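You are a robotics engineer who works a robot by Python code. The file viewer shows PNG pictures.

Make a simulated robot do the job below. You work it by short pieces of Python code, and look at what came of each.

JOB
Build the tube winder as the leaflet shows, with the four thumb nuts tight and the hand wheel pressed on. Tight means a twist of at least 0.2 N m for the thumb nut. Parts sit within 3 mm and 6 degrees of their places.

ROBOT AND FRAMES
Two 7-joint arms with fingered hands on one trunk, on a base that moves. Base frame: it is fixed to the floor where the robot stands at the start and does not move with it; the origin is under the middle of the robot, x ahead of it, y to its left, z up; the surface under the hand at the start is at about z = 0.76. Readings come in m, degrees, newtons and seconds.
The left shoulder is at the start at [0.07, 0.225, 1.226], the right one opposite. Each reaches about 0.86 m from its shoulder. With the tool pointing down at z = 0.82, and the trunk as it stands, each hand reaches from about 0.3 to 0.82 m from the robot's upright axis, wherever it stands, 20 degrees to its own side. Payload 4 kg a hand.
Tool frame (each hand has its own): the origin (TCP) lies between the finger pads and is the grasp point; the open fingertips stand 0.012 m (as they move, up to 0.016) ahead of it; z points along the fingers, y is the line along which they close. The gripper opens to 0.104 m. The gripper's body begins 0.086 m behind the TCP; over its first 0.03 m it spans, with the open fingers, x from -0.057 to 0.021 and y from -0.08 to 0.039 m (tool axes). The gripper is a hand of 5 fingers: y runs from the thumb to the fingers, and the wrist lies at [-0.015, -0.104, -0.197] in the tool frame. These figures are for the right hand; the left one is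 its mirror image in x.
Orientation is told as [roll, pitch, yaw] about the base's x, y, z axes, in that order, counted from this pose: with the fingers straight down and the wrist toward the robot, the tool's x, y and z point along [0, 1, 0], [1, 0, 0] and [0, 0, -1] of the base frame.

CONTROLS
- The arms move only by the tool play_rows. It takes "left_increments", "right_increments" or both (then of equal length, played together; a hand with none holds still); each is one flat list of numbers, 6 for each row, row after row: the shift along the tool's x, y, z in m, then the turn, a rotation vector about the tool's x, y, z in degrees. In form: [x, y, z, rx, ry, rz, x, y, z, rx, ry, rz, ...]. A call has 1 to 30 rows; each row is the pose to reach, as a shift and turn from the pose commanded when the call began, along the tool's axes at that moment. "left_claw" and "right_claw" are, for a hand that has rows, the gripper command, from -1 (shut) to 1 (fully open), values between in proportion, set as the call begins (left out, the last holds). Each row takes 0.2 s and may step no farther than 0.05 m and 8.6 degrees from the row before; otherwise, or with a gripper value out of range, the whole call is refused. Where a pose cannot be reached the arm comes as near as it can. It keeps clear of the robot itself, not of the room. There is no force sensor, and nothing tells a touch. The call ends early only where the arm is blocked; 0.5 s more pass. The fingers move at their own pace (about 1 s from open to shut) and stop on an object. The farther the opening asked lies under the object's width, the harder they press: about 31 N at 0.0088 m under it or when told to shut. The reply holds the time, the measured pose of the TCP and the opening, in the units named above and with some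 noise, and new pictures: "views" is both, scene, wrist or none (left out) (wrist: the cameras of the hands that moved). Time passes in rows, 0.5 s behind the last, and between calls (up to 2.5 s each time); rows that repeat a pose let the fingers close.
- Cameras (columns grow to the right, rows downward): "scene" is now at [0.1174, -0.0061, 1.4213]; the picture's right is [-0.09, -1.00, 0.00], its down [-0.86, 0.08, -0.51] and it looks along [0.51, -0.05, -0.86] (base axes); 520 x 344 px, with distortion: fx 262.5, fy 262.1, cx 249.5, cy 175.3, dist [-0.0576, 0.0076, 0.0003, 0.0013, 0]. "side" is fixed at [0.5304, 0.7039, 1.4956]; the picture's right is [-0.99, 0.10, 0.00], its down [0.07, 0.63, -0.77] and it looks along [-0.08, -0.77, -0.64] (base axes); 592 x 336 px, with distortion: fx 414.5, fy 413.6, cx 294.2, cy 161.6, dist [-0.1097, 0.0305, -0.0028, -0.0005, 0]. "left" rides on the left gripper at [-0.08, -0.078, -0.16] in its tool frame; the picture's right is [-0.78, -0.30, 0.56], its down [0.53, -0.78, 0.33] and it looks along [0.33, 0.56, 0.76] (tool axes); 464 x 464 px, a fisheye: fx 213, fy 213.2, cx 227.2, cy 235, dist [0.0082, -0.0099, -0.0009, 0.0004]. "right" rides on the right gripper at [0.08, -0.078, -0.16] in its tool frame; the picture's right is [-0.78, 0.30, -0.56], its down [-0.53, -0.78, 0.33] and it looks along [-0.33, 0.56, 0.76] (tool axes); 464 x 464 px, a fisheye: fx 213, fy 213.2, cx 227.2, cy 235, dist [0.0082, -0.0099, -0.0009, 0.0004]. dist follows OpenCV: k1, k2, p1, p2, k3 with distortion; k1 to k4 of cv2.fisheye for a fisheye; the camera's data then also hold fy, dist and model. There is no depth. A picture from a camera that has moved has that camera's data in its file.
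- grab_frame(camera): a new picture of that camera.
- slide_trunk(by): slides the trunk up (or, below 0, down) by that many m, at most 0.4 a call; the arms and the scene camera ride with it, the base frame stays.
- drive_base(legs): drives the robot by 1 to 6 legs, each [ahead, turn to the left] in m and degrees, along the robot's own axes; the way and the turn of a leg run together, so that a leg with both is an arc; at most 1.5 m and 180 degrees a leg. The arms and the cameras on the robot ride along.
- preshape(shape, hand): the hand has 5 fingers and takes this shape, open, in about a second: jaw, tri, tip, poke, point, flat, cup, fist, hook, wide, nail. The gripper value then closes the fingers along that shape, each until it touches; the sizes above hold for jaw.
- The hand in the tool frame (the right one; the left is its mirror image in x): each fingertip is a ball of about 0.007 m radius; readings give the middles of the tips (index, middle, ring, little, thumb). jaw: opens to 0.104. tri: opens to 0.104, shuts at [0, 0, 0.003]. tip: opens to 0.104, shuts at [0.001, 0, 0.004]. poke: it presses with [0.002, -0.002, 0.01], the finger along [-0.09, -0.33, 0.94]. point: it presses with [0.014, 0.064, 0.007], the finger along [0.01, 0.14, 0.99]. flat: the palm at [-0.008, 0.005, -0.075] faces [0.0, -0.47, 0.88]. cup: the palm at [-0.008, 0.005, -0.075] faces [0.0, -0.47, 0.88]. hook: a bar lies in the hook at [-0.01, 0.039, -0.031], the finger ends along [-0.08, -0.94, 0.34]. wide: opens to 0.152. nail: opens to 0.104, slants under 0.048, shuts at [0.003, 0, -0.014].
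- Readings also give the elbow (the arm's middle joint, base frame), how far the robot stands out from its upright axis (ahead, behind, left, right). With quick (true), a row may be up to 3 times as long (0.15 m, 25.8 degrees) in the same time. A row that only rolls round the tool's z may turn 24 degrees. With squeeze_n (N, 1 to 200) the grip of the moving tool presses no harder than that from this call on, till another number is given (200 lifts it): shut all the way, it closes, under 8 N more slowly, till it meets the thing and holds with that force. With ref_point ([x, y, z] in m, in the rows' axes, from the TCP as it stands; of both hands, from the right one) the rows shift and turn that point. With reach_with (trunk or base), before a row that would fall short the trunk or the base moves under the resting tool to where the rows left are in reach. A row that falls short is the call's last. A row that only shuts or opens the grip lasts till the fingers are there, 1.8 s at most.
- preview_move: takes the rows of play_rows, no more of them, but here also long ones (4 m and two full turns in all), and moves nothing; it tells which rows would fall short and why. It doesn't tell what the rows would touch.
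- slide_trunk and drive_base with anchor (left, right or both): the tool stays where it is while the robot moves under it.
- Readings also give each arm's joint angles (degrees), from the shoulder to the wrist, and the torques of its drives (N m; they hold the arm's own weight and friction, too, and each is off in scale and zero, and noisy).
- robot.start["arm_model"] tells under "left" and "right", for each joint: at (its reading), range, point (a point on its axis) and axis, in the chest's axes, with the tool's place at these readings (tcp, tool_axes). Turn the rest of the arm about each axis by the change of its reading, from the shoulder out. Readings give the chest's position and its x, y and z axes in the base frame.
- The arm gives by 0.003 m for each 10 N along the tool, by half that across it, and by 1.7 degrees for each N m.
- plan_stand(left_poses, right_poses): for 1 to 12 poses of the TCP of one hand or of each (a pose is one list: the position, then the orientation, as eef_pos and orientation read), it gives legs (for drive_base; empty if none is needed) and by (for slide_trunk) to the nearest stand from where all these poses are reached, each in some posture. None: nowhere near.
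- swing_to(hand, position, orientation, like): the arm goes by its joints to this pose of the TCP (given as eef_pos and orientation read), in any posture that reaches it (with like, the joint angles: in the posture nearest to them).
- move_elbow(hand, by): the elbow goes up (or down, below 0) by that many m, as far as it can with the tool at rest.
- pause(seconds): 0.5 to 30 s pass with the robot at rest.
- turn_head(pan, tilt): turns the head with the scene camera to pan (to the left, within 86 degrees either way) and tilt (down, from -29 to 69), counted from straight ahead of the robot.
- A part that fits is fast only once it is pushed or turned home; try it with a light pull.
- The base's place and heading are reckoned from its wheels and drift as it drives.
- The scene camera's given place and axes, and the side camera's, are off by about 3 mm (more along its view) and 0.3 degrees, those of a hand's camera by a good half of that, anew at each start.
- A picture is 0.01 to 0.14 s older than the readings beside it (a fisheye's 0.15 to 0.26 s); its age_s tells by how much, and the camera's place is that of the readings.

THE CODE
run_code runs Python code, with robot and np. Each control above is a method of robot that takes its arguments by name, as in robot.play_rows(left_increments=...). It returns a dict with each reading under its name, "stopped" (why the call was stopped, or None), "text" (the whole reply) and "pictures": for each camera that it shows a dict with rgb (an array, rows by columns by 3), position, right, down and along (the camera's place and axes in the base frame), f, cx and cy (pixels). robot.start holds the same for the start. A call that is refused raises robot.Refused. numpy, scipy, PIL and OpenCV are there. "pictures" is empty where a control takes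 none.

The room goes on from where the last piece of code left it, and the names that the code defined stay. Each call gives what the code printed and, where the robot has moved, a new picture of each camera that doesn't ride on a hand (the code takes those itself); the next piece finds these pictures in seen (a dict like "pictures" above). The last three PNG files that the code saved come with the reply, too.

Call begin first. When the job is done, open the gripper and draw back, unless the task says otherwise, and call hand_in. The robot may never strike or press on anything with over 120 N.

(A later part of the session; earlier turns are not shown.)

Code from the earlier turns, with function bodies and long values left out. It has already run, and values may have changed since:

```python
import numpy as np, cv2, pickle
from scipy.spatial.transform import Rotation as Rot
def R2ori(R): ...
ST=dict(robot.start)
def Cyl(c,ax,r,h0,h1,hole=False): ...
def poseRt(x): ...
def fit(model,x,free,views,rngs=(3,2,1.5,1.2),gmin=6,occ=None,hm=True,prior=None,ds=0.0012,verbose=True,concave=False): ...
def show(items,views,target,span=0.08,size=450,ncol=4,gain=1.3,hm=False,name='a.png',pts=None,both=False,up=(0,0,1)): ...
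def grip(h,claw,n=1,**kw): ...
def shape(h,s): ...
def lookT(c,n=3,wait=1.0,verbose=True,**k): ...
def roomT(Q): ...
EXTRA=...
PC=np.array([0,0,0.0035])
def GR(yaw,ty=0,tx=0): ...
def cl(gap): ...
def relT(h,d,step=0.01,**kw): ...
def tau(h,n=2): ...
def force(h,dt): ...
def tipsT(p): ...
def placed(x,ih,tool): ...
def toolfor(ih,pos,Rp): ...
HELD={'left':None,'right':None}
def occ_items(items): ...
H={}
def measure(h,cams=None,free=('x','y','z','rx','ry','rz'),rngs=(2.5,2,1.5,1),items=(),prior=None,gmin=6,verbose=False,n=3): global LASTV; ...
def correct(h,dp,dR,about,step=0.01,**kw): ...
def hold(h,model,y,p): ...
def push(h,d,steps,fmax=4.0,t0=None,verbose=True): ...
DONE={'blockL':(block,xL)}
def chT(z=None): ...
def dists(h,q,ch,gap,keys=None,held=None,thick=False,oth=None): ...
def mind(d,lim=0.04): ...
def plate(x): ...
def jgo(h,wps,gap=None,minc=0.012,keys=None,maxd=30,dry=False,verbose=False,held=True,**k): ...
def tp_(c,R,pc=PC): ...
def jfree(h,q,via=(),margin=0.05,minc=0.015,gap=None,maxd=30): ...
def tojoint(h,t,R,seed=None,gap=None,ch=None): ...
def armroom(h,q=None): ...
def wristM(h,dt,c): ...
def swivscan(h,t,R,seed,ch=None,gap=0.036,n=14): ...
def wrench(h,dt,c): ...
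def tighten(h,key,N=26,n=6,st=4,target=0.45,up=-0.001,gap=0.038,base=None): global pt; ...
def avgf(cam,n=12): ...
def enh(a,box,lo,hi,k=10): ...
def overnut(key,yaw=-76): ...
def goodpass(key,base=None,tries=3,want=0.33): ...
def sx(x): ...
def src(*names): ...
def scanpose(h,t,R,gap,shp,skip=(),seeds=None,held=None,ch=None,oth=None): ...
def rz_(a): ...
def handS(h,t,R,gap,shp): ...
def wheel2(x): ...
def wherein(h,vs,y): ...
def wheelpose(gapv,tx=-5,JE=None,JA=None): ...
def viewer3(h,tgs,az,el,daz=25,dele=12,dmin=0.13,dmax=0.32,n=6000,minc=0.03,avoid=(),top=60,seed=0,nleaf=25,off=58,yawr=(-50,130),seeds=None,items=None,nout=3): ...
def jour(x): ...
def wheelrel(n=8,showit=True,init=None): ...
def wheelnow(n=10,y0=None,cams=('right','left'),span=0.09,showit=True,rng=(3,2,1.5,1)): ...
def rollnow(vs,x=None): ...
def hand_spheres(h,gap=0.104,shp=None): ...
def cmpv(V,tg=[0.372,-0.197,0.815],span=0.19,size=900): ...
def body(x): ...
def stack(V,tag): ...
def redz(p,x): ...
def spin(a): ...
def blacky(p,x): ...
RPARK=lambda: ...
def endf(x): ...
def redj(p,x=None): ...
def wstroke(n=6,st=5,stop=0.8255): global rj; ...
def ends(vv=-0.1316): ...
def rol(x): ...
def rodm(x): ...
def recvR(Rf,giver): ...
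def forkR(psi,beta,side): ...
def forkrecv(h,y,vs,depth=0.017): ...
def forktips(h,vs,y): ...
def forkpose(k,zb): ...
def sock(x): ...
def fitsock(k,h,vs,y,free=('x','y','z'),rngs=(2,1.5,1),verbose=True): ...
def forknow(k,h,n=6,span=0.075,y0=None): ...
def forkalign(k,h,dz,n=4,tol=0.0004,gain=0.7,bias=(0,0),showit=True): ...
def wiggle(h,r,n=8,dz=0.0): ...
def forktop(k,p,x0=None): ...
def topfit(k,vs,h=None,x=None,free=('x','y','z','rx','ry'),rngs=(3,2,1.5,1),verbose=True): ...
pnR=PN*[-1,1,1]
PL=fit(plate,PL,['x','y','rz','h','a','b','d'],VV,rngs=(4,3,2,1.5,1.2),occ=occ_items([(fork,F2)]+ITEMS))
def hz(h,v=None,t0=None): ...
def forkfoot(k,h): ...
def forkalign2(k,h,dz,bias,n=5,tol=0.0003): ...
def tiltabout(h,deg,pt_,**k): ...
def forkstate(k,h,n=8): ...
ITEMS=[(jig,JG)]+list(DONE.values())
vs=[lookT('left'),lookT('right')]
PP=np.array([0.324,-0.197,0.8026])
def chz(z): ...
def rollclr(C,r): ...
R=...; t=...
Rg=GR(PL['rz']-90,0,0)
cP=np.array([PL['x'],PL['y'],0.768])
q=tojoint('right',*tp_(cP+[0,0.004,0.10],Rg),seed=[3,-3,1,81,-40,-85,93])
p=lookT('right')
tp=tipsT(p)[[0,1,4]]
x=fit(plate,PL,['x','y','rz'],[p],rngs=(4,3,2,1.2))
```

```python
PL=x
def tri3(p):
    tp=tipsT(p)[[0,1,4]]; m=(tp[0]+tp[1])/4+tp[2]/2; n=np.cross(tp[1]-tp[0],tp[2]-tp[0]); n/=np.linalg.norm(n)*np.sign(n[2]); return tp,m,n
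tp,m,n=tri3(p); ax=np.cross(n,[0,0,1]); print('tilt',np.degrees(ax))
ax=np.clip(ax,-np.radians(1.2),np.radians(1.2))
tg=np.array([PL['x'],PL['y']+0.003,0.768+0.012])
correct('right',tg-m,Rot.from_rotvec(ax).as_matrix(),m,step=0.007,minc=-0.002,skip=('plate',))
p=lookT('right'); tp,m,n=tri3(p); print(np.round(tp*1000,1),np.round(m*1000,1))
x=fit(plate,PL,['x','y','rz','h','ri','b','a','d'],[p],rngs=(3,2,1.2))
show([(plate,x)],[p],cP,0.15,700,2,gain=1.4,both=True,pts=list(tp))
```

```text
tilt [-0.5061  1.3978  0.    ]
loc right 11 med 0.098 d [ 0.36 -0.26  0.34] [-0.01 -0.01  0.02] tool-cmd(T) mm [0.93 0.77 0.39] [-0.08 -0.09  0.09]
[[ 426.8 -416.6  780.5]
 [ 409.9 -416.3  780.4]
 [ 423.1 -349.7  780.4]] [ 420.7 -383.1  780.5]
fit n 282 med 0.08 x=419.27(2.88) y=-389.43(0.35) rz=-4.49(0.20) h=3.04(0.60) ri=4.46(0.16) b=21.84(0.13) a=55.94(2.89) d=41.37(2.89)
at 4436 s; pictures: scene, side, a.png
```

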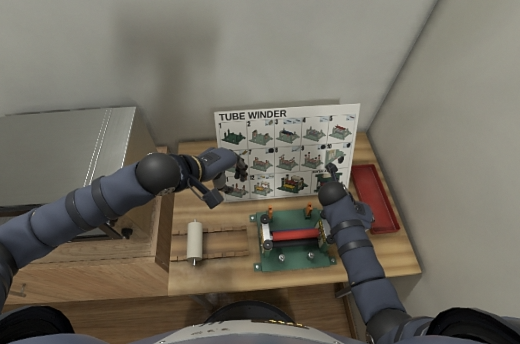

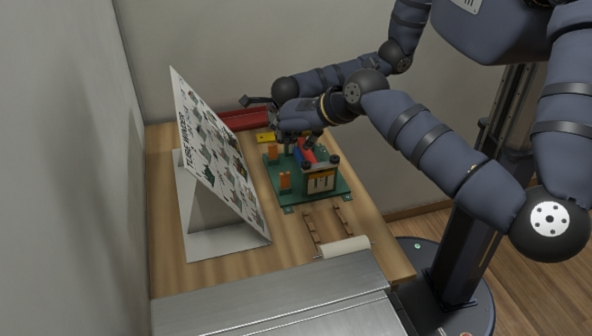

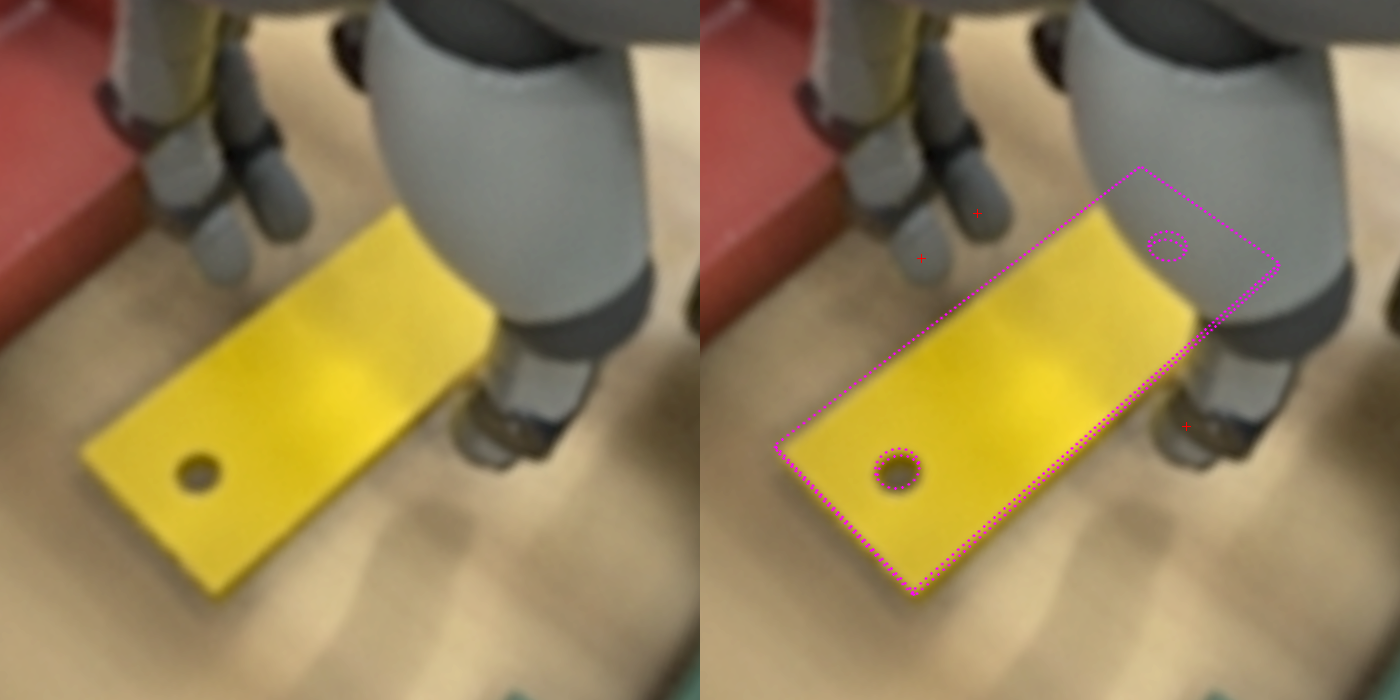

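```python
x=fit(plate,PL,['x','y','rz','h','ri','b','a','d'],[p,vs[1]],rngs=(3,2,1.5,1.2,1))
x2=fit(plate,PL,['x','y','rz'],[p],rngs=(2,1.5,1.2))
show([(plate,x)],[p,vs[1]],cP,0.14,600,2,gain=1.4,both=True)
```

```text
fit n 726 med 0.18 x=420.63(0.12) y=-386.35(0.12) rz=-4.59(0.13) h=6.93(0.32) ri=4.20(0.16) b=21.01(0.08) a=55.85(0.13) d=41.77(0.24)
fit n 277 med 0.1 x=420.37(0.12) y=-386.29(0.12) rz=-4.54(0.21)
at 4436 s; pictures: a.png
```

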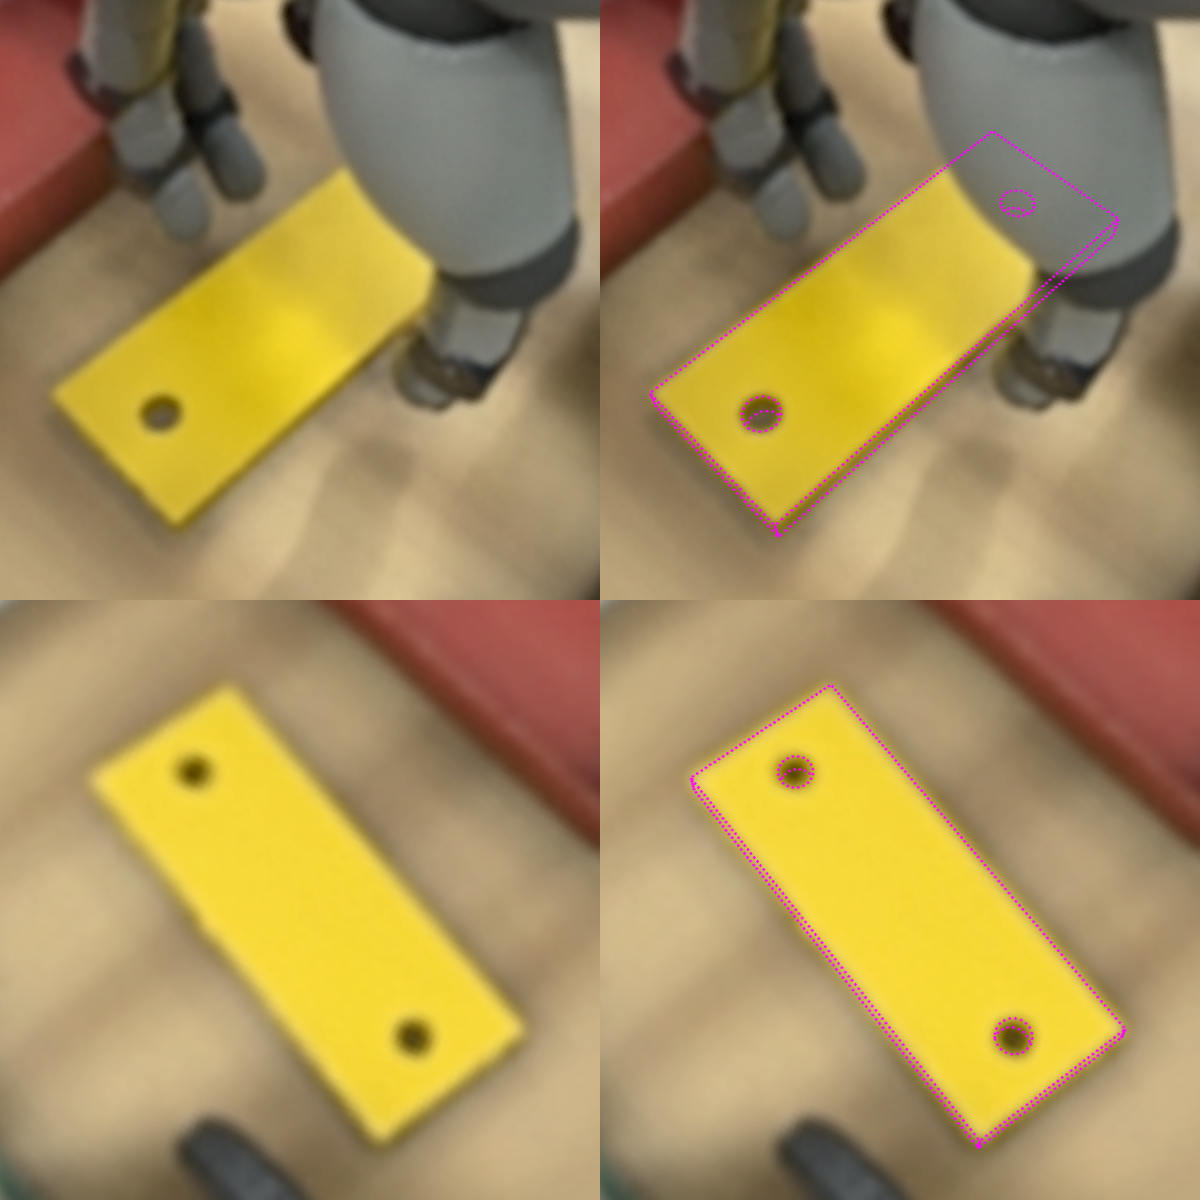

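```python
PL=x2
relT('right',[0,0,-0.006],step=0.004,minc=-0.004,skip=('plate',),quiet=True)
ok,tot=push('right',[0,0,-1],[0.002,0.002,0.001,0.001,0.001,0.001,0.001,0.001],fmax=3.0)
p=lookT('right'); tp,m,n=tri3(p); print(np.round(tp*1000,1),np.round(m*1000,1))
x=fit(plate,PL,['x','y','rz'],[p],rngs=(2,1.5,1.2))
show([(plate,x)],[p],cP,0.13,700,2,gain=1.4,both=True,pts=list(tp))
```

```text
2.0 mm F [-0.  -0.2 -0.1] lag [-0.6  0.6  0.2] gap 0.0515
  4.0 mm F [-0.2 -0.4 -0.6] lag [-1.1  0.6  0.7] gap 0.0515
  5.0 mm F [-0.2 -0.6 -0.9] lag [-0.5  1.3  0.6] gap 0.0515
  6.0 mm F [-0.1 -0.1 -1.7] lag [-0.3  1.4  1.2] gap 0.0515
  7.0 mm F [ 1.  -1.1 -5. ] lag [-0.5  0.5  0.9] gap 0.0517
loc right 10 med 0.089 d [1.1  0.38 0.45] [-0.04 -0.02  0.05] tool-cmd(T) mm [0.77 1.23 1.88] [ 0.22 -0.3   0.2 ]
[[ 426.7 -416.2  768.9]
 [ 409.8 -415.9  768.7]
 [ 423.  -349.   769.1]] [ 420.6 -382.5  768.9]
fit n 286 med 0.16 x=420.54(0.12) y=-386.26(0.11) rz=-4.43(0.20)
at 4444 s; pictures: scene, side, a.png
```

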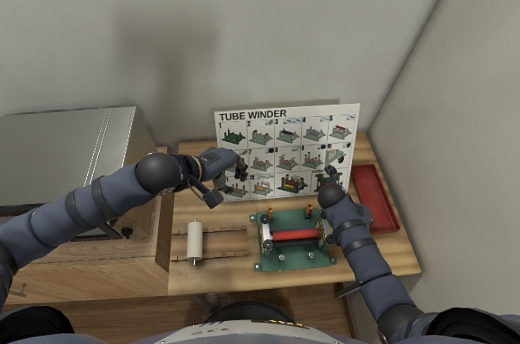

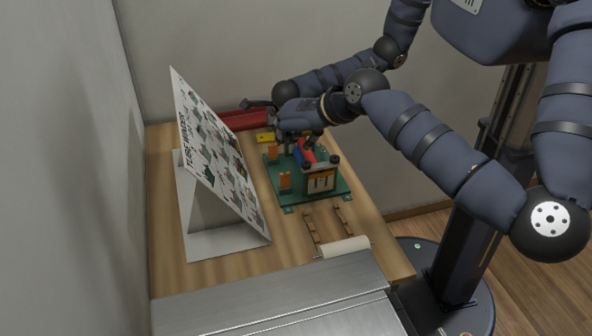

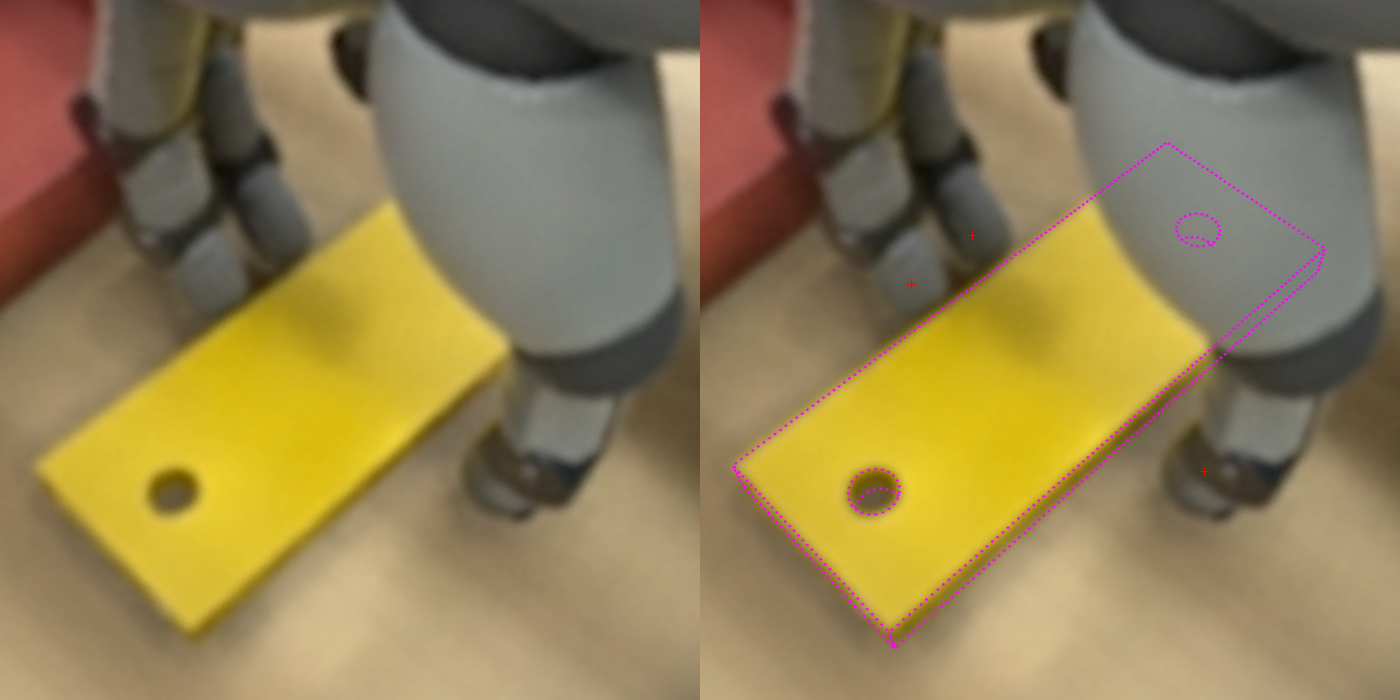

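```python
PL=dict(x,z=0.762,h=0.006)
t0=tau('right',2)
grip('right',-1,2,squeeze_n=6)
print('gap',ST['right_finger_gap'],'dF',np.round(force('right',tau('right',2)-t0),1))
p=lookT('right'); tp,m,n=tri3(p); print(np.round(tp*1000,1),np.round(m*1000,1))
x=fit(plate,dict(PL,y=PL['y']+0.002),['x','y','rz'],[p],rngs=(4,3,2,1.5,1.2))
hold('right',plate,x,p); ih0=H['right'][2]
relT('right',[0,0,0.008],step=0.004,minc=-0.01,skip=('plate','held'),quiet=True)
ps=[]
for i in range(2):
    p2=lookT('right',wait=1.0+3*i,verbose=False); y=placed(x,ih0,p2['true']); y2=fit(plate,y,['x','y','z','rz'],[p2],rngs=(3,2,1.2),prior={'x':0.002,'y':0.002,'z':0.003,'rz':2}); ps.append(p2)
    print('gap',ST['right_finger_gap'],'shift',np.round((poseRt(y2)[1]-poseRt(y)[1])*1000,2))
show([(plate,y)],[p2],poseRt(y)[1],0.13,700,2,gain=1.4,both=True,pts=list(tri3(p2)[0]))
```

```text
right pos [ 0.4801 -0.3086  0.7718] ori [ -0.8  -0.4 -84.9] err mm [-0.2  0.6  1.4] deg [ 0.2 -0.3  0.1] gap 0.0372 q [5.5, 9.6, -16.0, 80.1, -25.3, -93.3, 104.7] elb [0.169, -0.2964, 1.0259] t 4446.1
gap 0.0372 dF [-1.  -1.6 -0.3]
loc right 10 med 0.097 d [2.27 0.6  1.28] [-0.08 -0.07  0.11] tool-cmd(T) mm [1.49 2.13 1.71] [ 0.29 -0.32  0.12]
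[[ 428.2 -404.5  768.1]
 [ 410.8 -402.5  768.7]
 [ 422.8 -351.   768.9]] [ 421.2 -377.3  768.6]
fit n 241 med 0.15 x=422.58(0.11) y=-377.26(0.15) rz=-6.79(0.24)
fit n 222 med 0.15 x=422.79(0.18) y=-378.20(0.33) z=768.81(0.65) rz=-0.82(0.23)
gap 0.0345 shift [0.28 0.52 1.18]
fit n 224 med 0.14 x=422.74(0.17) y=-378.03(0.31) z=768.83(0.63) rz=-0.91(0.22)
gap 0.0345 shift [0.29 0.61 1.25]
at 4454 s; pictures: scene, side, a.png
```

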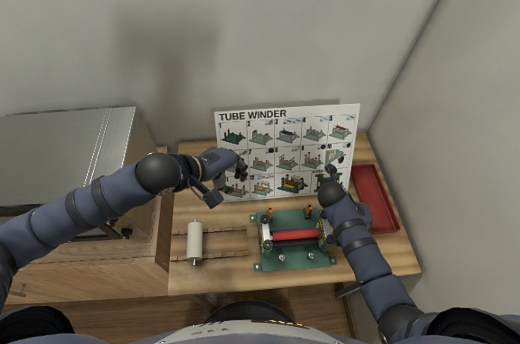

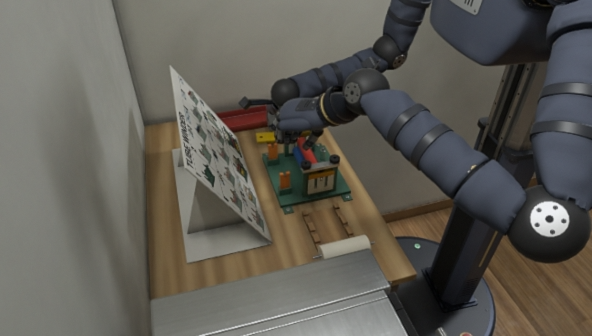

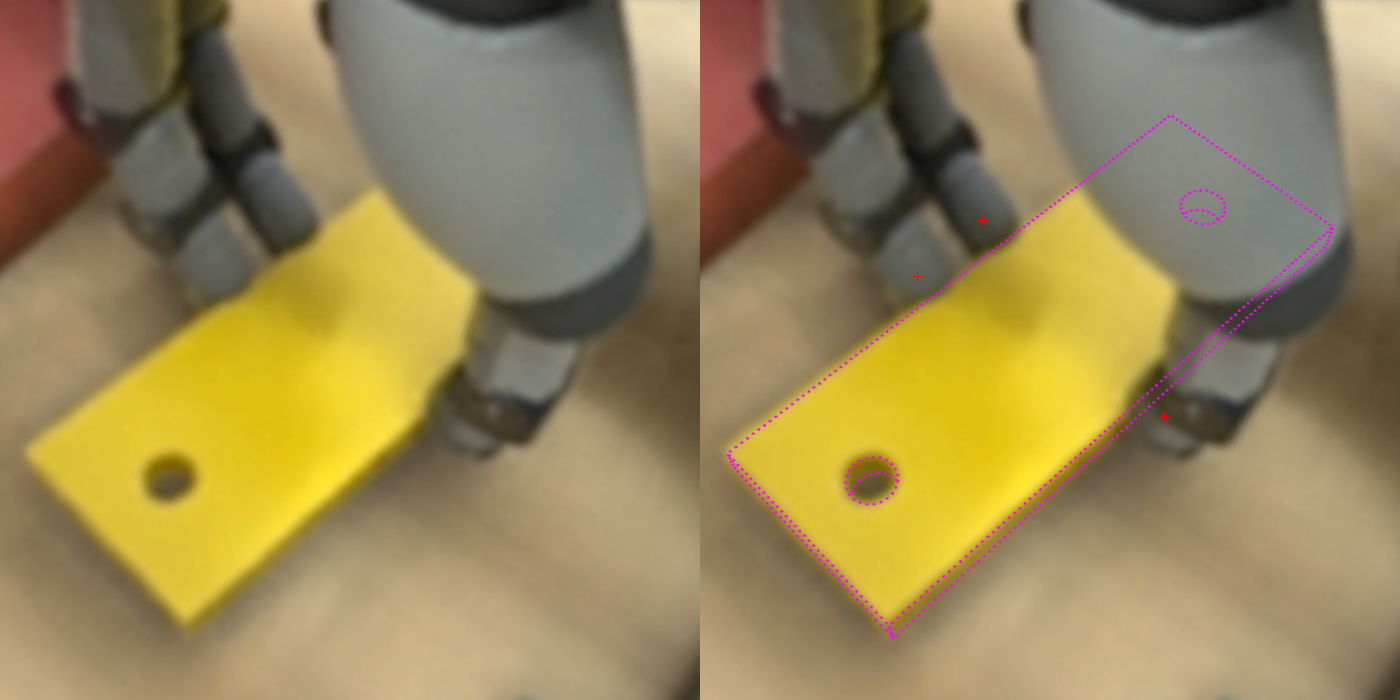

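```python
y3=fit(plate,y,['x','y','z','rx','ry','rz'],[p2],rngs=(3,2,1.2,1),prior={'x':0.002,'y':0.002,'z':0.003,'rz':2,'rx':3,'ry':3})
for yy in (y,y2,y3):
    R,t=poseRt(yy); print(np.round((tri3(p2)[0]-t)@R*1000,1).tolist())
print(np.round(np.array(ST['right_fingertips'])*1000,1))
print(np.round(tri3(p2)[0]*1000,1))
show([(plate,y3)],[p2],tri3(p2)[1],0.08,700,2,gain=1.8,both=True,pts=list(tri3(p2)[0]))
```

```text
fit n 227 med 0.16 x=422.74(0.30) y=-377.91(0.55) z=769.11(1.13) rx=0.14(0.94) ry=0.27(0.73) rz=-1.00(0.32)
[[8.8, -26.4, 6.1], [-8.5, -27.2, 7.0], [-1.6, 26.2, 6.3]]
[[9.0, -26.9, 4.9], [-8.2, -27.9, 5.7], [-2.2, 25.6, 5.0]]
[[9.1, -27.0, 4.7], [-8.2, -28.1, 5.4], [-2.2, 25.5, 4.7]]
[[  8.2  21.7   4. ]
 [ -9.1  21.8   3.4]
 [-25.5  -4.5 -64.2]
 [-37.4  -6.1 -69.5]
 [  0.  -31.3   3.7]]
[[ 428.1 -405.8  773.8]
 [ 410.9 -404.6  774.7]
 [ 424.  -352.4  773.7]]
at 4454 s; pictures: a.png
```

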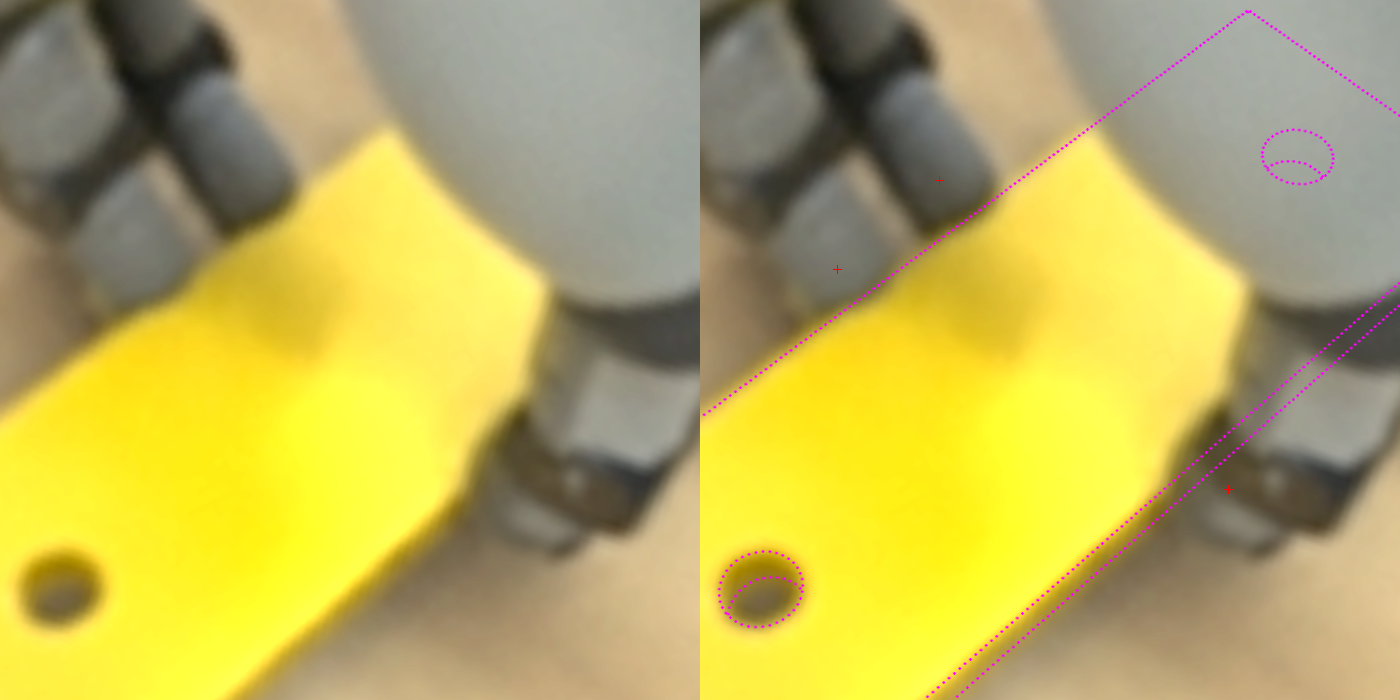

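```python
hold('right',plate,y2,p2); ih0=H['right'][2]; print(np.round(ih0[0]*1000,1))
del EXTRA['plate']
relT('right',[0,0,0.04],step=0.008,minc=-0.003,skip=('held',),quiet=True)
print(mind(dists('right',np.array(ST['right_joint angles']),chT(),0.042,held=HELD['right']),0.05))
c0=poseRt(y2)[1]+[0,0,0.04]
def plpose(c,rz,tilt=0):
    Rp=Rot.from_euler('y',-tilt,degrees=True).as_matrix()@Rot.from_euler('z',rz,degrees=True).as_matrix()
    return toolfor(H['right'][2],np.array(c,float),Rp)
print(np.round(poseRt(y2)[0],3))
wps=[plpose([0.41,-0.395,0.815],0),plpose([0.39,-0.415,0.815],30),plpose([0.37,-0.415,0.815],60),plpose([0.355,-0.415,0.815],90)]
Q=jgo('right',wps,gap=0.042,step=0.02,astep=8,dry=True)
```

```text
[ 0.8 -5.7  8.8]
{'table': 47, 'jig': 39, 'tray': 30, 'black': 28, 'wheel': 14}
[[ 0.991  0.134  0.004]
 [-0.134  0.991  0.006]
 [-0.003 -0.006  1.   ]]
path clearance mm {'jig': (39, 0), 'tray': (24, 6), 'black': (28, 0), 'wheel': (14, 0)}
  end q [-25.  33.   2. 107.  30. -43.  -0.] elbow [-0.046 -0.439  1.091] ik 0.0002
at 4456 s; pictures: scene, side
```

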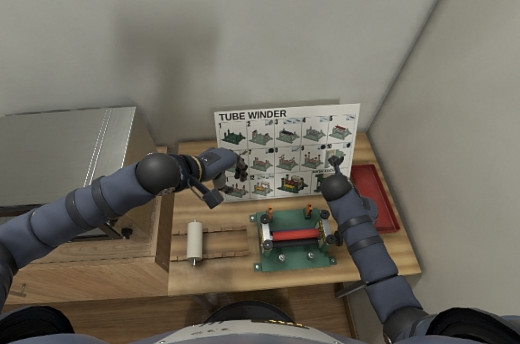

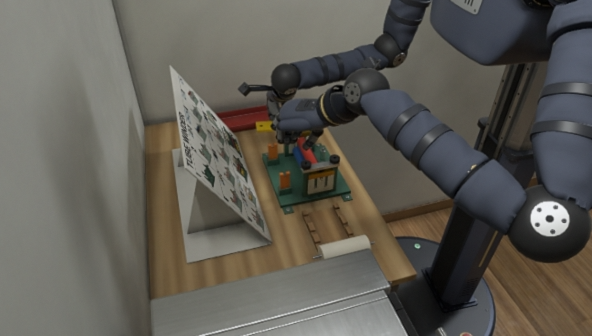

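```python
y,vv,ch=measure('right',cams=['right'],free=('x','y','z','rz'),verbose=True); print('in-hand change',round(ch*1000,2),np.round(H['right'][2][0]*1000,1))
assert ch<0.002
jgo('right',wps,gap=0.042,step=0.02,astep=8,minc=0.01,maxd=25)
y,vv,ch=measure('right',cams=['right'],verbose=True); print('in-hand change',round(ch*1000,2),np.round(H['right'][2][0]*1000,1),'gap',ST['right_finger_gap'])
R,t=poseRt(y); print(np.round((tri3(vv[0])[0]-t)@R*1000,1).tolist())
show([(plate,y)],vv,poseRt(y)[1],0.14,700,2,gain=1.4,both=True,pts=list(tri3(vv[0])[0]))
```

```text
loc right 12 med 0.091 d [ 1.79 -0.19  0.22] [-0.03 -0.03 -0.  ] tool-cmd(T) mm [-0.08  1.99 -0.39] [ 0.   -0.19  0.1 ]
fit n 244 med 0.22 x=421.59(0.20) y=-377.25(0.36) z=808.32(0.68) rz=0.72(0.34)
in-hand change 0.95 [ 1.1 -5.3  9.6]
path clearance mm {'jig': (40, 0), 'tray': (24, 6), 'black': (29, 0), 'wheel': (15, 0)}
  end q [-25.  33.   2. 107.  30. -43.  -0.] elbow [-0.046 -0.439  1.091] ik 0.0002
right at [ 0.361 -0.415  0.824] [-0.9 -0.3  3.3] q [-25.5, 33.5, 1.3, 107.0, 29.6, -42.4, 0.9] chest 1.3499 {'tray': 29, 'wheel': 25}
loc right 95 med 0.039 d [0.91 0.78 0.94] [-0.01 -0.    0.07] tool-cmd(T) mm [ 1.    1.37 -0.18] [-0.03  0.09  0.04]
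fit n 251 med 0.16 x=356.06(0.41) y=-413.56(0.20) z=814.14(0.81) rx=-2.05(0.84) ry=0.18(0.83) rz=-0.83(0.37)
in-hand change 0.42 [ 0.9 -5.6  9.5] gap 0.0331
[[10.1, -27.2, 4.5], [-8.1, -26.3, 5.1], [-1.9, 25.7, 6.4]]
at 4464 s; pictures: scene, side, a.png
```

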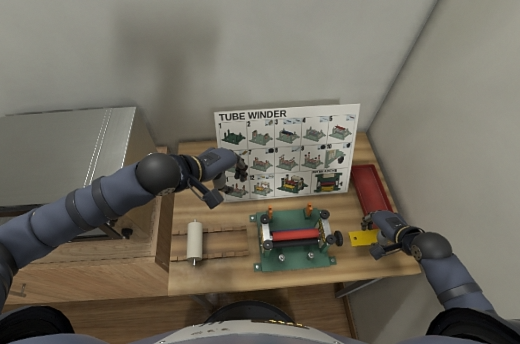

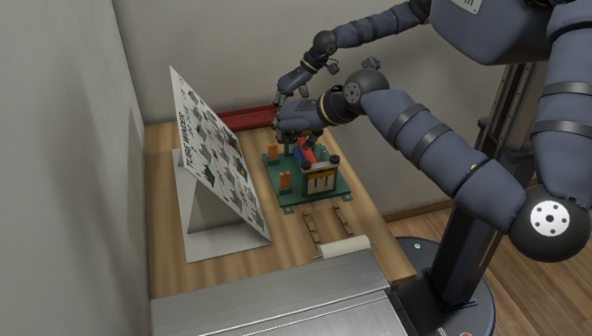

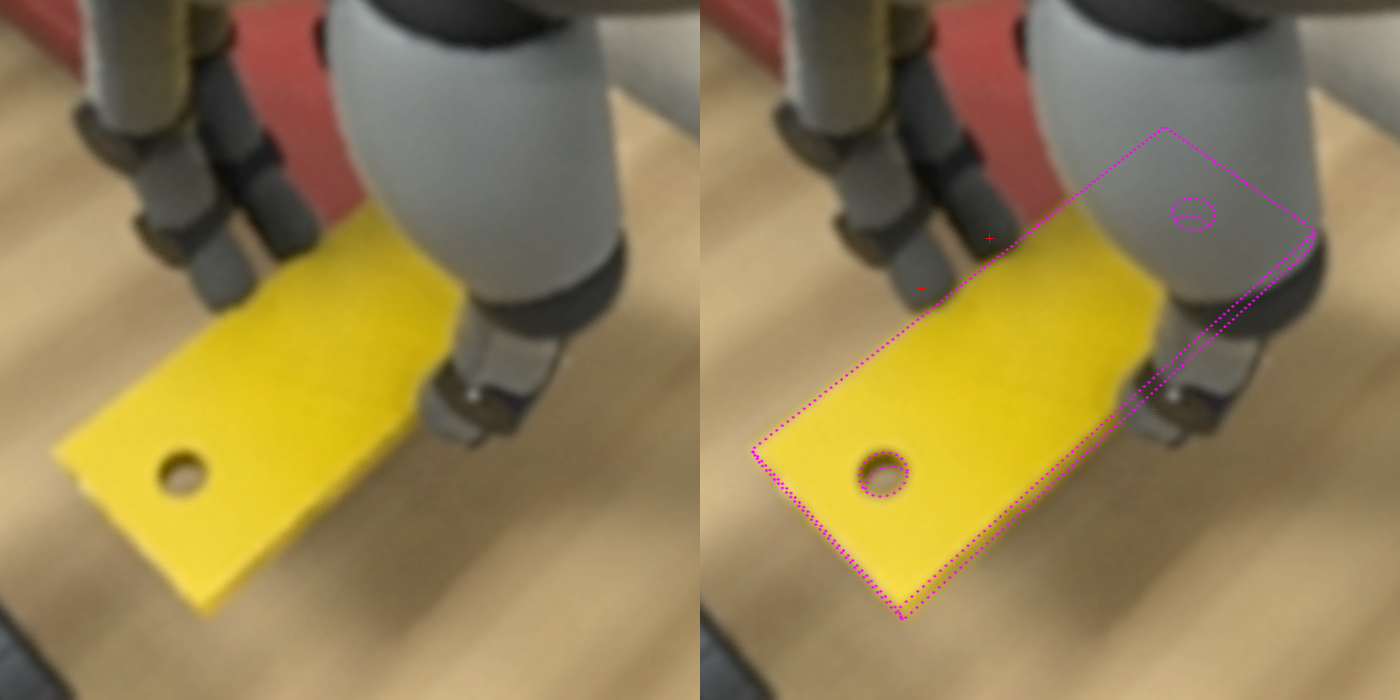

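```python
TILT=17
pf=plpose(PP+[0,0,0.004],90,TILT); ph=plpose(PP+[-0.004,0,0.025],90,TILT)
print(np.round(R2ori(pf[1])),np.round(pf[0],3))
b=scanpose('right',*pf,0.042,'tri',skip=('jig','black'),seeds=[[-36,4,-15,109,-28,-24,28],ST['right_joint angles']]); print(b)
tg=[[0.322,-0.155,0.816],[0.322,-0.239,0.816]]
for az,el in ((125,25),(150,30),(105,30)):
    print(az,el); qs=viewer3('left',tg,az,el,daz=15,dele=12,dmin=0.13,dmax=0.3,avoid=[ph,pf],nleaf=15,seeds=[[31,41,-58,122,30,-54,37],[0,30,-40,110,0,-50,40],[-20,30,-20,110,30,-50,0]])
    globals()['qs%d'%az]=qs
```

```text
[  0. -18.   4.] [ 0.327 -0.198  0.817]
(np.float64(0.048056436033695304), array([-37.0186,   7.96  , -16.0468, 111.8875, -26.4581, -21.7393,  27.5103]), {'table': 38}, 29)
125 25
176 candidates
viewer d 0.141 az 123 el 31 at [ 0.419 -0.199  0.923] [ 43. -59. -93.] [ -6.   3. -36.  80. -35.  34.  12.] {'jig': 29, 'arm': 32}
viewer d 0.16 az 120 el 28 at [ 0.419 -0.169  0.926] [ 46. -57. -92.] [-11.   3. -30.  86. -42.  34.  14.] {'jig': 27}
viewer d 0.17 az 110 el 35 at [ 0.415 -0.2    0.918] [ 37. -49. -99.] [ 11.  18. -59.  86. -19.  19.  14.] {'jig': 36, 'arm': 39}
150 30
77 candidates
viewer d 0.183 az 156 el 21 at [ 0.341 -0.057  0.827] [-32. -51.  27.] [ -16.    4.  -55.   70. -117.  -73.  145.] {'jig': 31, 'rolls': 32, 'black': 39}
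viewer d 0.184 az 158 el 20 at [ 0.347 -0.128  0.944] [ -2. -86. -23.] [-15.   4. -49.  72.  19.  70. -30.] {'jig': 33, 'arm': 37}
viewer d 0.226 az 161 el 23 at [ 0.244 -0.016  0.8  ] [ 12. -21.   1.] [-18.  13. -70.  95. -73. -83.  89.] {'table': 30}
105 30
256 candidates
viewer d 0.151 az 110 el 23 at [ 0.413 -0.19   0.937] [  60.  -62. -118.] [  1.   9. -42.  75. -27.  47.   9.] {'jig': 33}
viewer d 0.167 az 107 el 28 at [ 0.399 -0.207  0.93 ] [  41.  -62. -112.] [ 15.  16. -62.  75. -10.  41.  12.] {'jig': 39, 'arm': 31}
viewer d 0.176 az 104 el 23 at [ 0.397 -0.185  0.943] [  48.  -72. -120.] [ 24.  19. -79.  69.  16.  57.   0.] {'jig': 37, 'arm': 40}
at 4464 s; pictures: none, as the robot has not moved
```

```python
jfree('left',qs125[1])
pl=lookT('left'); pr=lookT('right')
def pins(x): 
    o=[]
    for s in (-1,1): o+=[Cyl([0,s*x['nv'],0],2,x['nr'],-0.029,0),Cyl([0,s*x['nv'],0],2,x['nr2'],-0.001,x['hp'])]
    return o
PINS=dict(x=0.324,y=-0.197,z=0.8026,rx=0.,ry=0.,rz=0.14,nv=0.0418,nr=0.0078,nr2=0.0027,hp=0.008)
PINS=fit(pins,PINS,['x','y','z','rz','nv','nr','nr2','hp'],[pl,pr,vs[0],vs[1]],rngs=(2.5,2,1.5,1),occ=occ_items(ITEMS[1:]) if False else None)
show([(pins,PINS)],[pl],[0.324,-0.197,0.8],0.12,800,2,gain=1.3,both=True)
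show([(pins,PINS)],[pl],[0.324,-0.155,0.803],0.04,500,2,gain=1.3,both=True,name='b.png')
```

```text
path clearance mm {'jig': (27, 17)}
left at [ 0.419 -0.169  0.926] [ 45.7 -56.5 -92.2] q [-11.3, 3.2, -30.8, 85.6, -40.7, 33.7, 12.8] chest 1.3486 {'jig': 26}
loc left 86 med 0.058 d [-0.3   1.08  0.84] [-0.07  0.07  0.17] tool-cmd(T) mm [0.99 0.72 0.66] [-0.12 -0.02  0.  ]
loc right 96 med 0.04 d [0.89 0.7  0.99] [-0.    0.    0.08] tool-cmd(T) mm [0.55 1.39 0.15] [-0.02  0.09  0.04]
fit n 646 med 0.37 x=323.83(0.12) y=-196.63(0.15) z=803.67(0.21) rz=0.23(0.16) nv=42.18(0.15) nr=7.79(0.09) nr2=2.21(0.13) hp=7.44(0.32)
at 4470 s; pictures: scene, side, a.png, b.png
```

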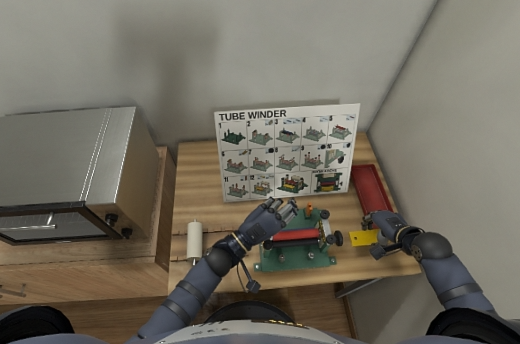

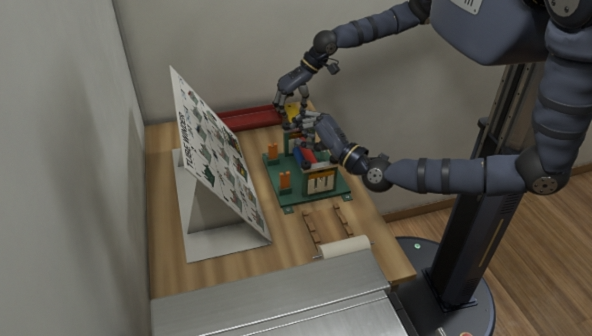

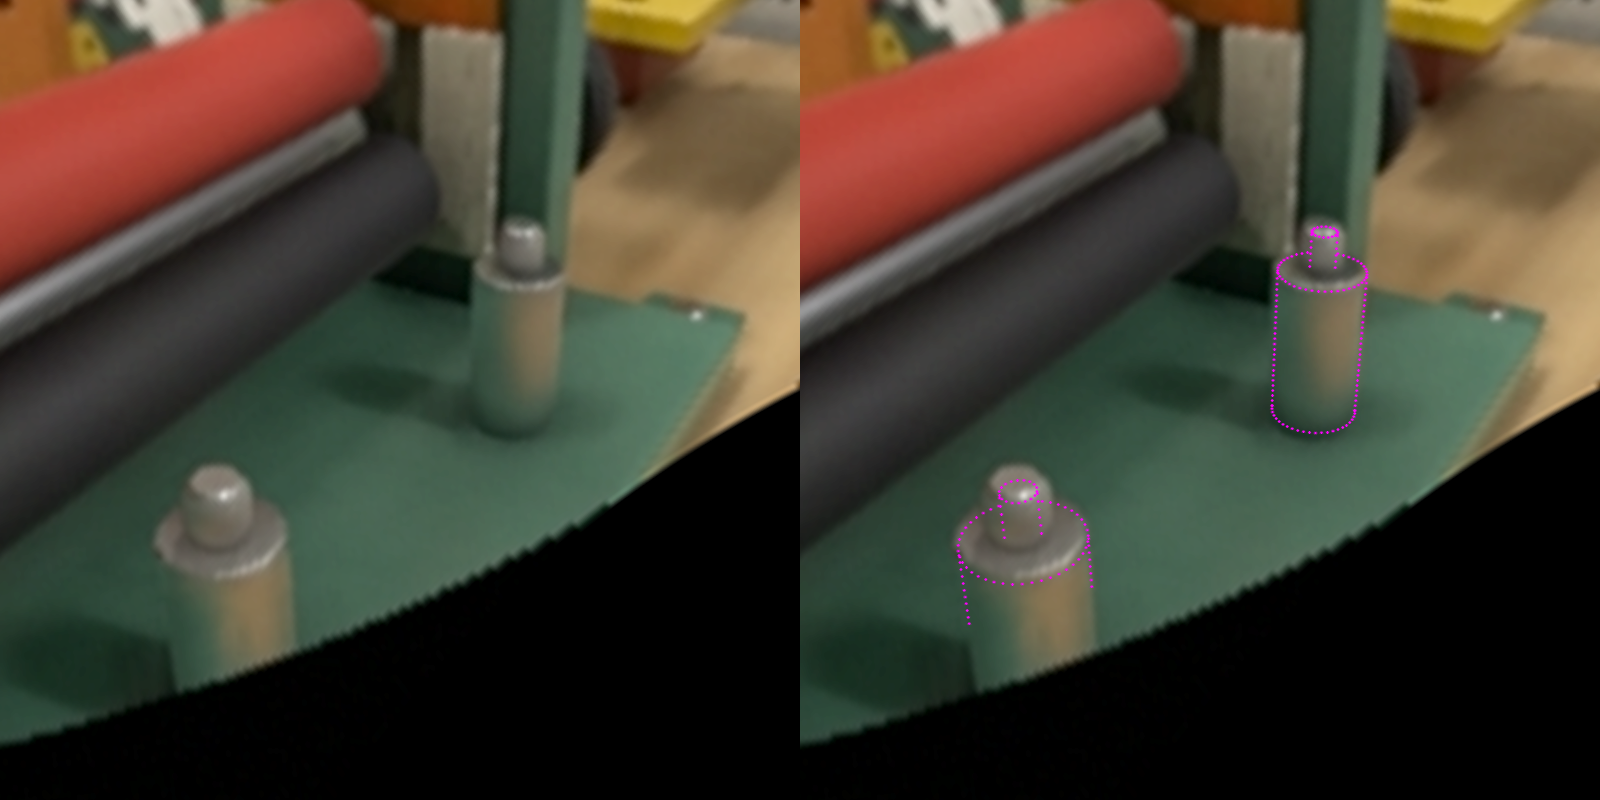

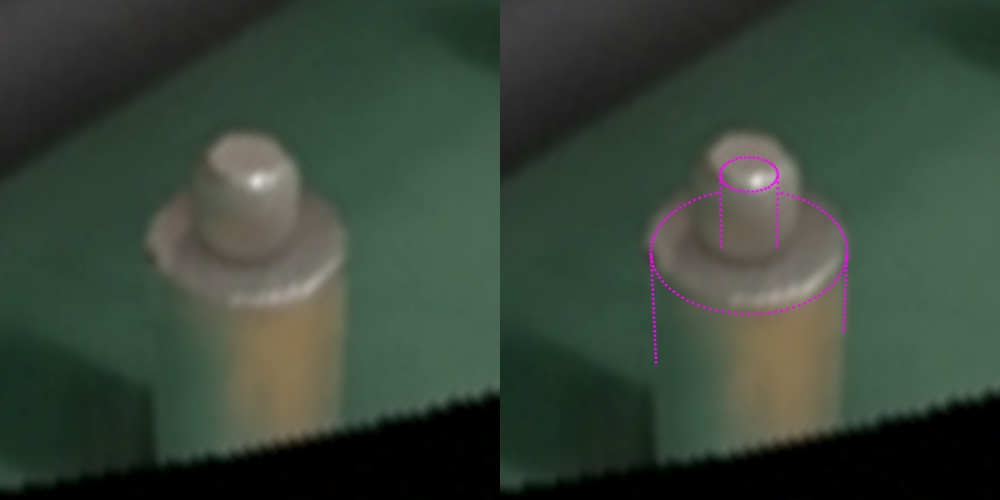

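```python
def pins(x): 
    o=[]
    for s in (-1,1): o+=[Cyl([0,s*x['nv'],0],2,x['nr'],-0.031,0),Cyl([0,s*x['nv'],0],2,x['nr1'],-0.001,x['h1']),Cyl([0,s*x['nv'],0],2,x['nr2'],x['h1']-0.001,x['hp'])]
    return o
PINS=dict(PINS,z=0.804,nv=0.042,nr=0.008,nr1=0.004,h1=0.0052,nr2=0.0027,hp=0.008)
X=fit(pins,PINS,['x','y','z','nr','nr1','hp'],[pl],rngs=(2,1.5,1),prior={'x':0.001,'y':0.001,'z':0.001})
show([(pins,X)],[pl],[0.324,-0.155,0.805],0.03,500,2,gain=1.3,both=True,name='b.png')
ih=H['right'][2]
Sf=hand_spheres('right',0.0294,'tri'); print(np.round(Sf[:12]*1000).astype(int).tolist())
for tilt in (0,3,5,8,10):
    row=[]
    for dz in (0,0.002,0.004,0.006,0.009):
        t,R=plpose([0.324,-0.197,0.8040+dz],90,tilt); row.append(tuple(float(a) for a in rollclr(Sf[:24,:3]@R.T+t,Sf[:24,3])))
    print(tilt,row)
pf=plpose([0.324,-0.197,0.807],90,7); ph=plpose([0.320,-0.197,0.83],90,10)
tg=[[0.322,-0.155,0.816],[0.322,-0.239,0.816],[0.303,-0.141,0.806]]
for az,el in ((125,22),(105,25)):
    print(az,el); qs=viewer3('left',tg,az,el,daz=15,dele=12,dmin=0.13,dmax=0.26,avoid=[ph,pf],nleaf=15,off=52,n=12000,minc=0.025,seeds=[ST['left_joint angles'],[0,30,-40,110,0,-50,40]])
    globals()['qs%d'%az]=qs
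```

```text
fit n 210 med 0.23 x=324.40(0.25) y=-196.75(0.37) z=803.98(0.31) nr=7.99(0.10) nr1=4.09(0.21) hp=8.59(0.26)
[[14, 33, -80, 9], [13, 34, -68, 9], [13, 36, -56, 9], [12, 37, -45, 9], [12, 39, -33, 8], [12, 39, -33, 8], [11, 36, -25, 8], [11, 34, -16, 8], [10, 31, -8, 8], [10, 31, -8, 8], [10, 26, -2, 7], [10, 22, 4, 7]]
0 [(-4.0, -4.7), (-2.9, -4.3), (-1.6, -3.7), (-0.2, -2.9), (2.1, -1.9)]
3 [(-2.9, -2.9), (-1.7, -2.4), (-0.3, -1.6), (1.1, -1.0), (3.5, -0.6)]
5 [(-2.1, -1.6), (-0.9, -1.0), (0.5, -0.3), (2.0, -0.2), (4.4, 0.4)]
8 [(-0.9, 0.5), (0.4, 0.8), (1.9, 0.9), (3.4, 1.2), (5.8, 2.1)]
10 [(-0.0, 1.6), (1.3, 1.7), (2.8, 1.9), (4.4, 2.3), (6.8, 3.2)]
125 22
66 candidates
viewer d 0.2 az 114 el 13 at [ 0.426 -0.035  0.826] [ 39. -25. -69.] [-18.  14. -31.  95. -49.  -1.  15.] {'jig': 23, 'rolls': 34}
viewer d 0.211 az 116 el 17 at [ 0.414 -0.033  0.826] [  3. -48. -39.] [-22.   8. -20.  87. -29.  23.  24.] {'rolls': 33}
viewer d 0.216 az 119 el 19 at [ 0.405 -0.038  0.849] [ -9. -56. -28.] [-23.   5. -17.  85. -24.  34.  24.] {}
105 25
115 candidates
viewer d 0.188 az 119 el 28 at [ 0.406 -0.035  0.807] [ 16. -22. -46.] [-13.  18. -40.  99. -34. -22.  28.] {'table': 30, 'jig': 27, 'rolls': 28}
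viewer d 0.189 az 111 el 20 at [ 0.425 -0.095  0.913] [ 60. -35. -94.] [-18.  10. -29.  98. -51.  20.   4.] {'jig': 24}
viewer d 0.201 az 118 el 25 at [ 0.401 -0.03   0.803] [  6. -29. -39.] [-19.  15. -31.  96. -33.  -7.  31.] {'table': 24, 'rolls': 26}
at 4470 s; pictures: b.png
```

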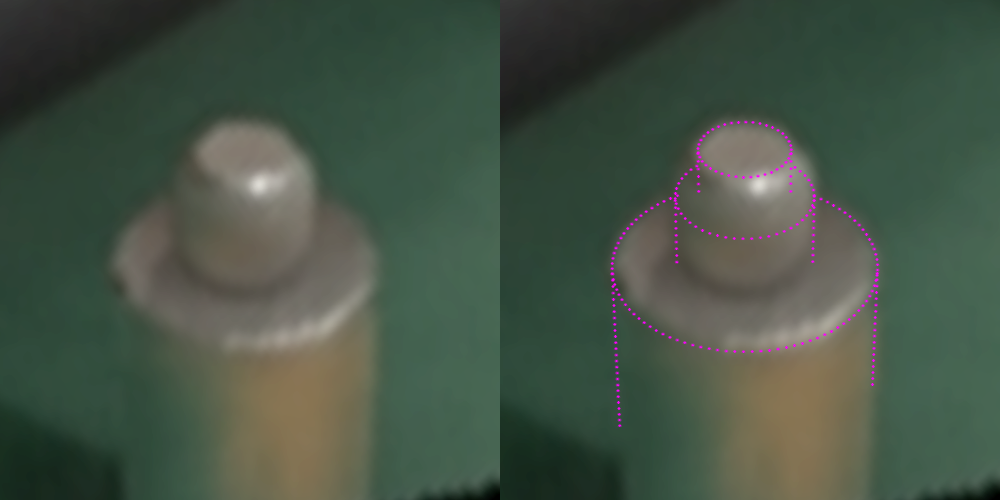

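```python
jgo('right',[plpose([0.340,-0.415,0.79],90),plpose([0.340,-0.415,0.772],90)],gap=0.042,step=0.02,astep=8,minc=0.002,maxd=25)
y,vv,ch=measure('right',cams=['right'],free=('x','y','z','rz'),verbose=True); tp,m,n=tri3(vv[0]); print(np.round(tp*1000,1),np.round(poseRt(y)[0][:,2],3))
ax=np.clip(np.cross(n,[0,0,1]),-0.02,0.02); print(np.degrees(ax))
correct('right',np.array([0,0,0.7735-m[2]]),Rot.from_rotvec(ax*0.5).as_matrix(),m,step=0.004,minc=-0.004,skip=('held',))
ok,tot=push('right',[0,0,-1],[0.002,0.001,0.001,0.001,0.001,0.001,0.001,0.001],fmax=2.0)
y,vv,ch=measure('right',cams=['right'],free=('x','y','z','rz'),verbose=True); tp,m,n=tri3(vv[0]); print(np.round(tp*1000,1)); print(armroom('right'))
```

```text
path clearance mm {'table': (10, 2), 'tray': (16, 2), 'black': (38, 1), 'wheel': (25, 1)}
  end q [-26.  32.   0. 100.  34. -35.  -5.] elbow [-0.05  -0.435  1.088] ik 0.0001
right at [ 0.346 -0.416  0.782] [ 1.2 -0.6  3.3] q [-26.0, 32.6, -0.7, 99.6, 34.2, -34.5, -3.9] chest 1.3483 {'table': 9, 'tray': 16, 'wheel': 24}
loc right 78 med 0.036 d [ 0.36 -0.07 -0.03] [0.07 0.08 0.05] tool-cmd(T) mm [0.52 1.81 0.75] [ 0.09  0.19 -0.1 ]
fit n 255 med 0.27 x=340.00(0.27) y=-413.38(0.12) z=774.33(0.59) rz=-0.22(0.22)
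[[ 367.8 -404.9  778.7]
 [ 368.7 -421.7  777.7]
 [ 315.4 -416.5  778.9]] [ 0.003 -0.002  1.   ]
[-1.1459 -0.9389  0.    ]
  2.0 mm F [-0.1  0.   0.5] lag [-1.7  0.3  0.6] gap 0.0327
  3.0 mm F [ 0.2  0.2 -0.4] lag [-0.3 -0.4  1.1] gap 0.0331
  4.0 mm F [ 0.   0.5 -1.9] lag [-0.2 -1.6  0.3] gap 0.0334
  5.0 mm F [ 0.1  0.1 -3.4] lag [-0.1  1.   1.7] gap 0.0332
loc right 73 med 0.04 d [-0.1  -0.26  1.55] [ 0.03 -0.01  0.1 ] tool-cmd(T) mm [0.72 0.91 1.66] [ 0.12  0.23 -0.06]
fit n 220 med 0.19 x=341.18(0.34) y=-414.11(0.13) z=764.12(0.61) rz=0.88(0.25)
[[ 368.7 -404.1  768.7]
 [ 369.  -421.5  770.1]
 [ 316.8 -415.9  770. ]]
0.0797716671349426
at 4479 s; pictures: scene, side
```

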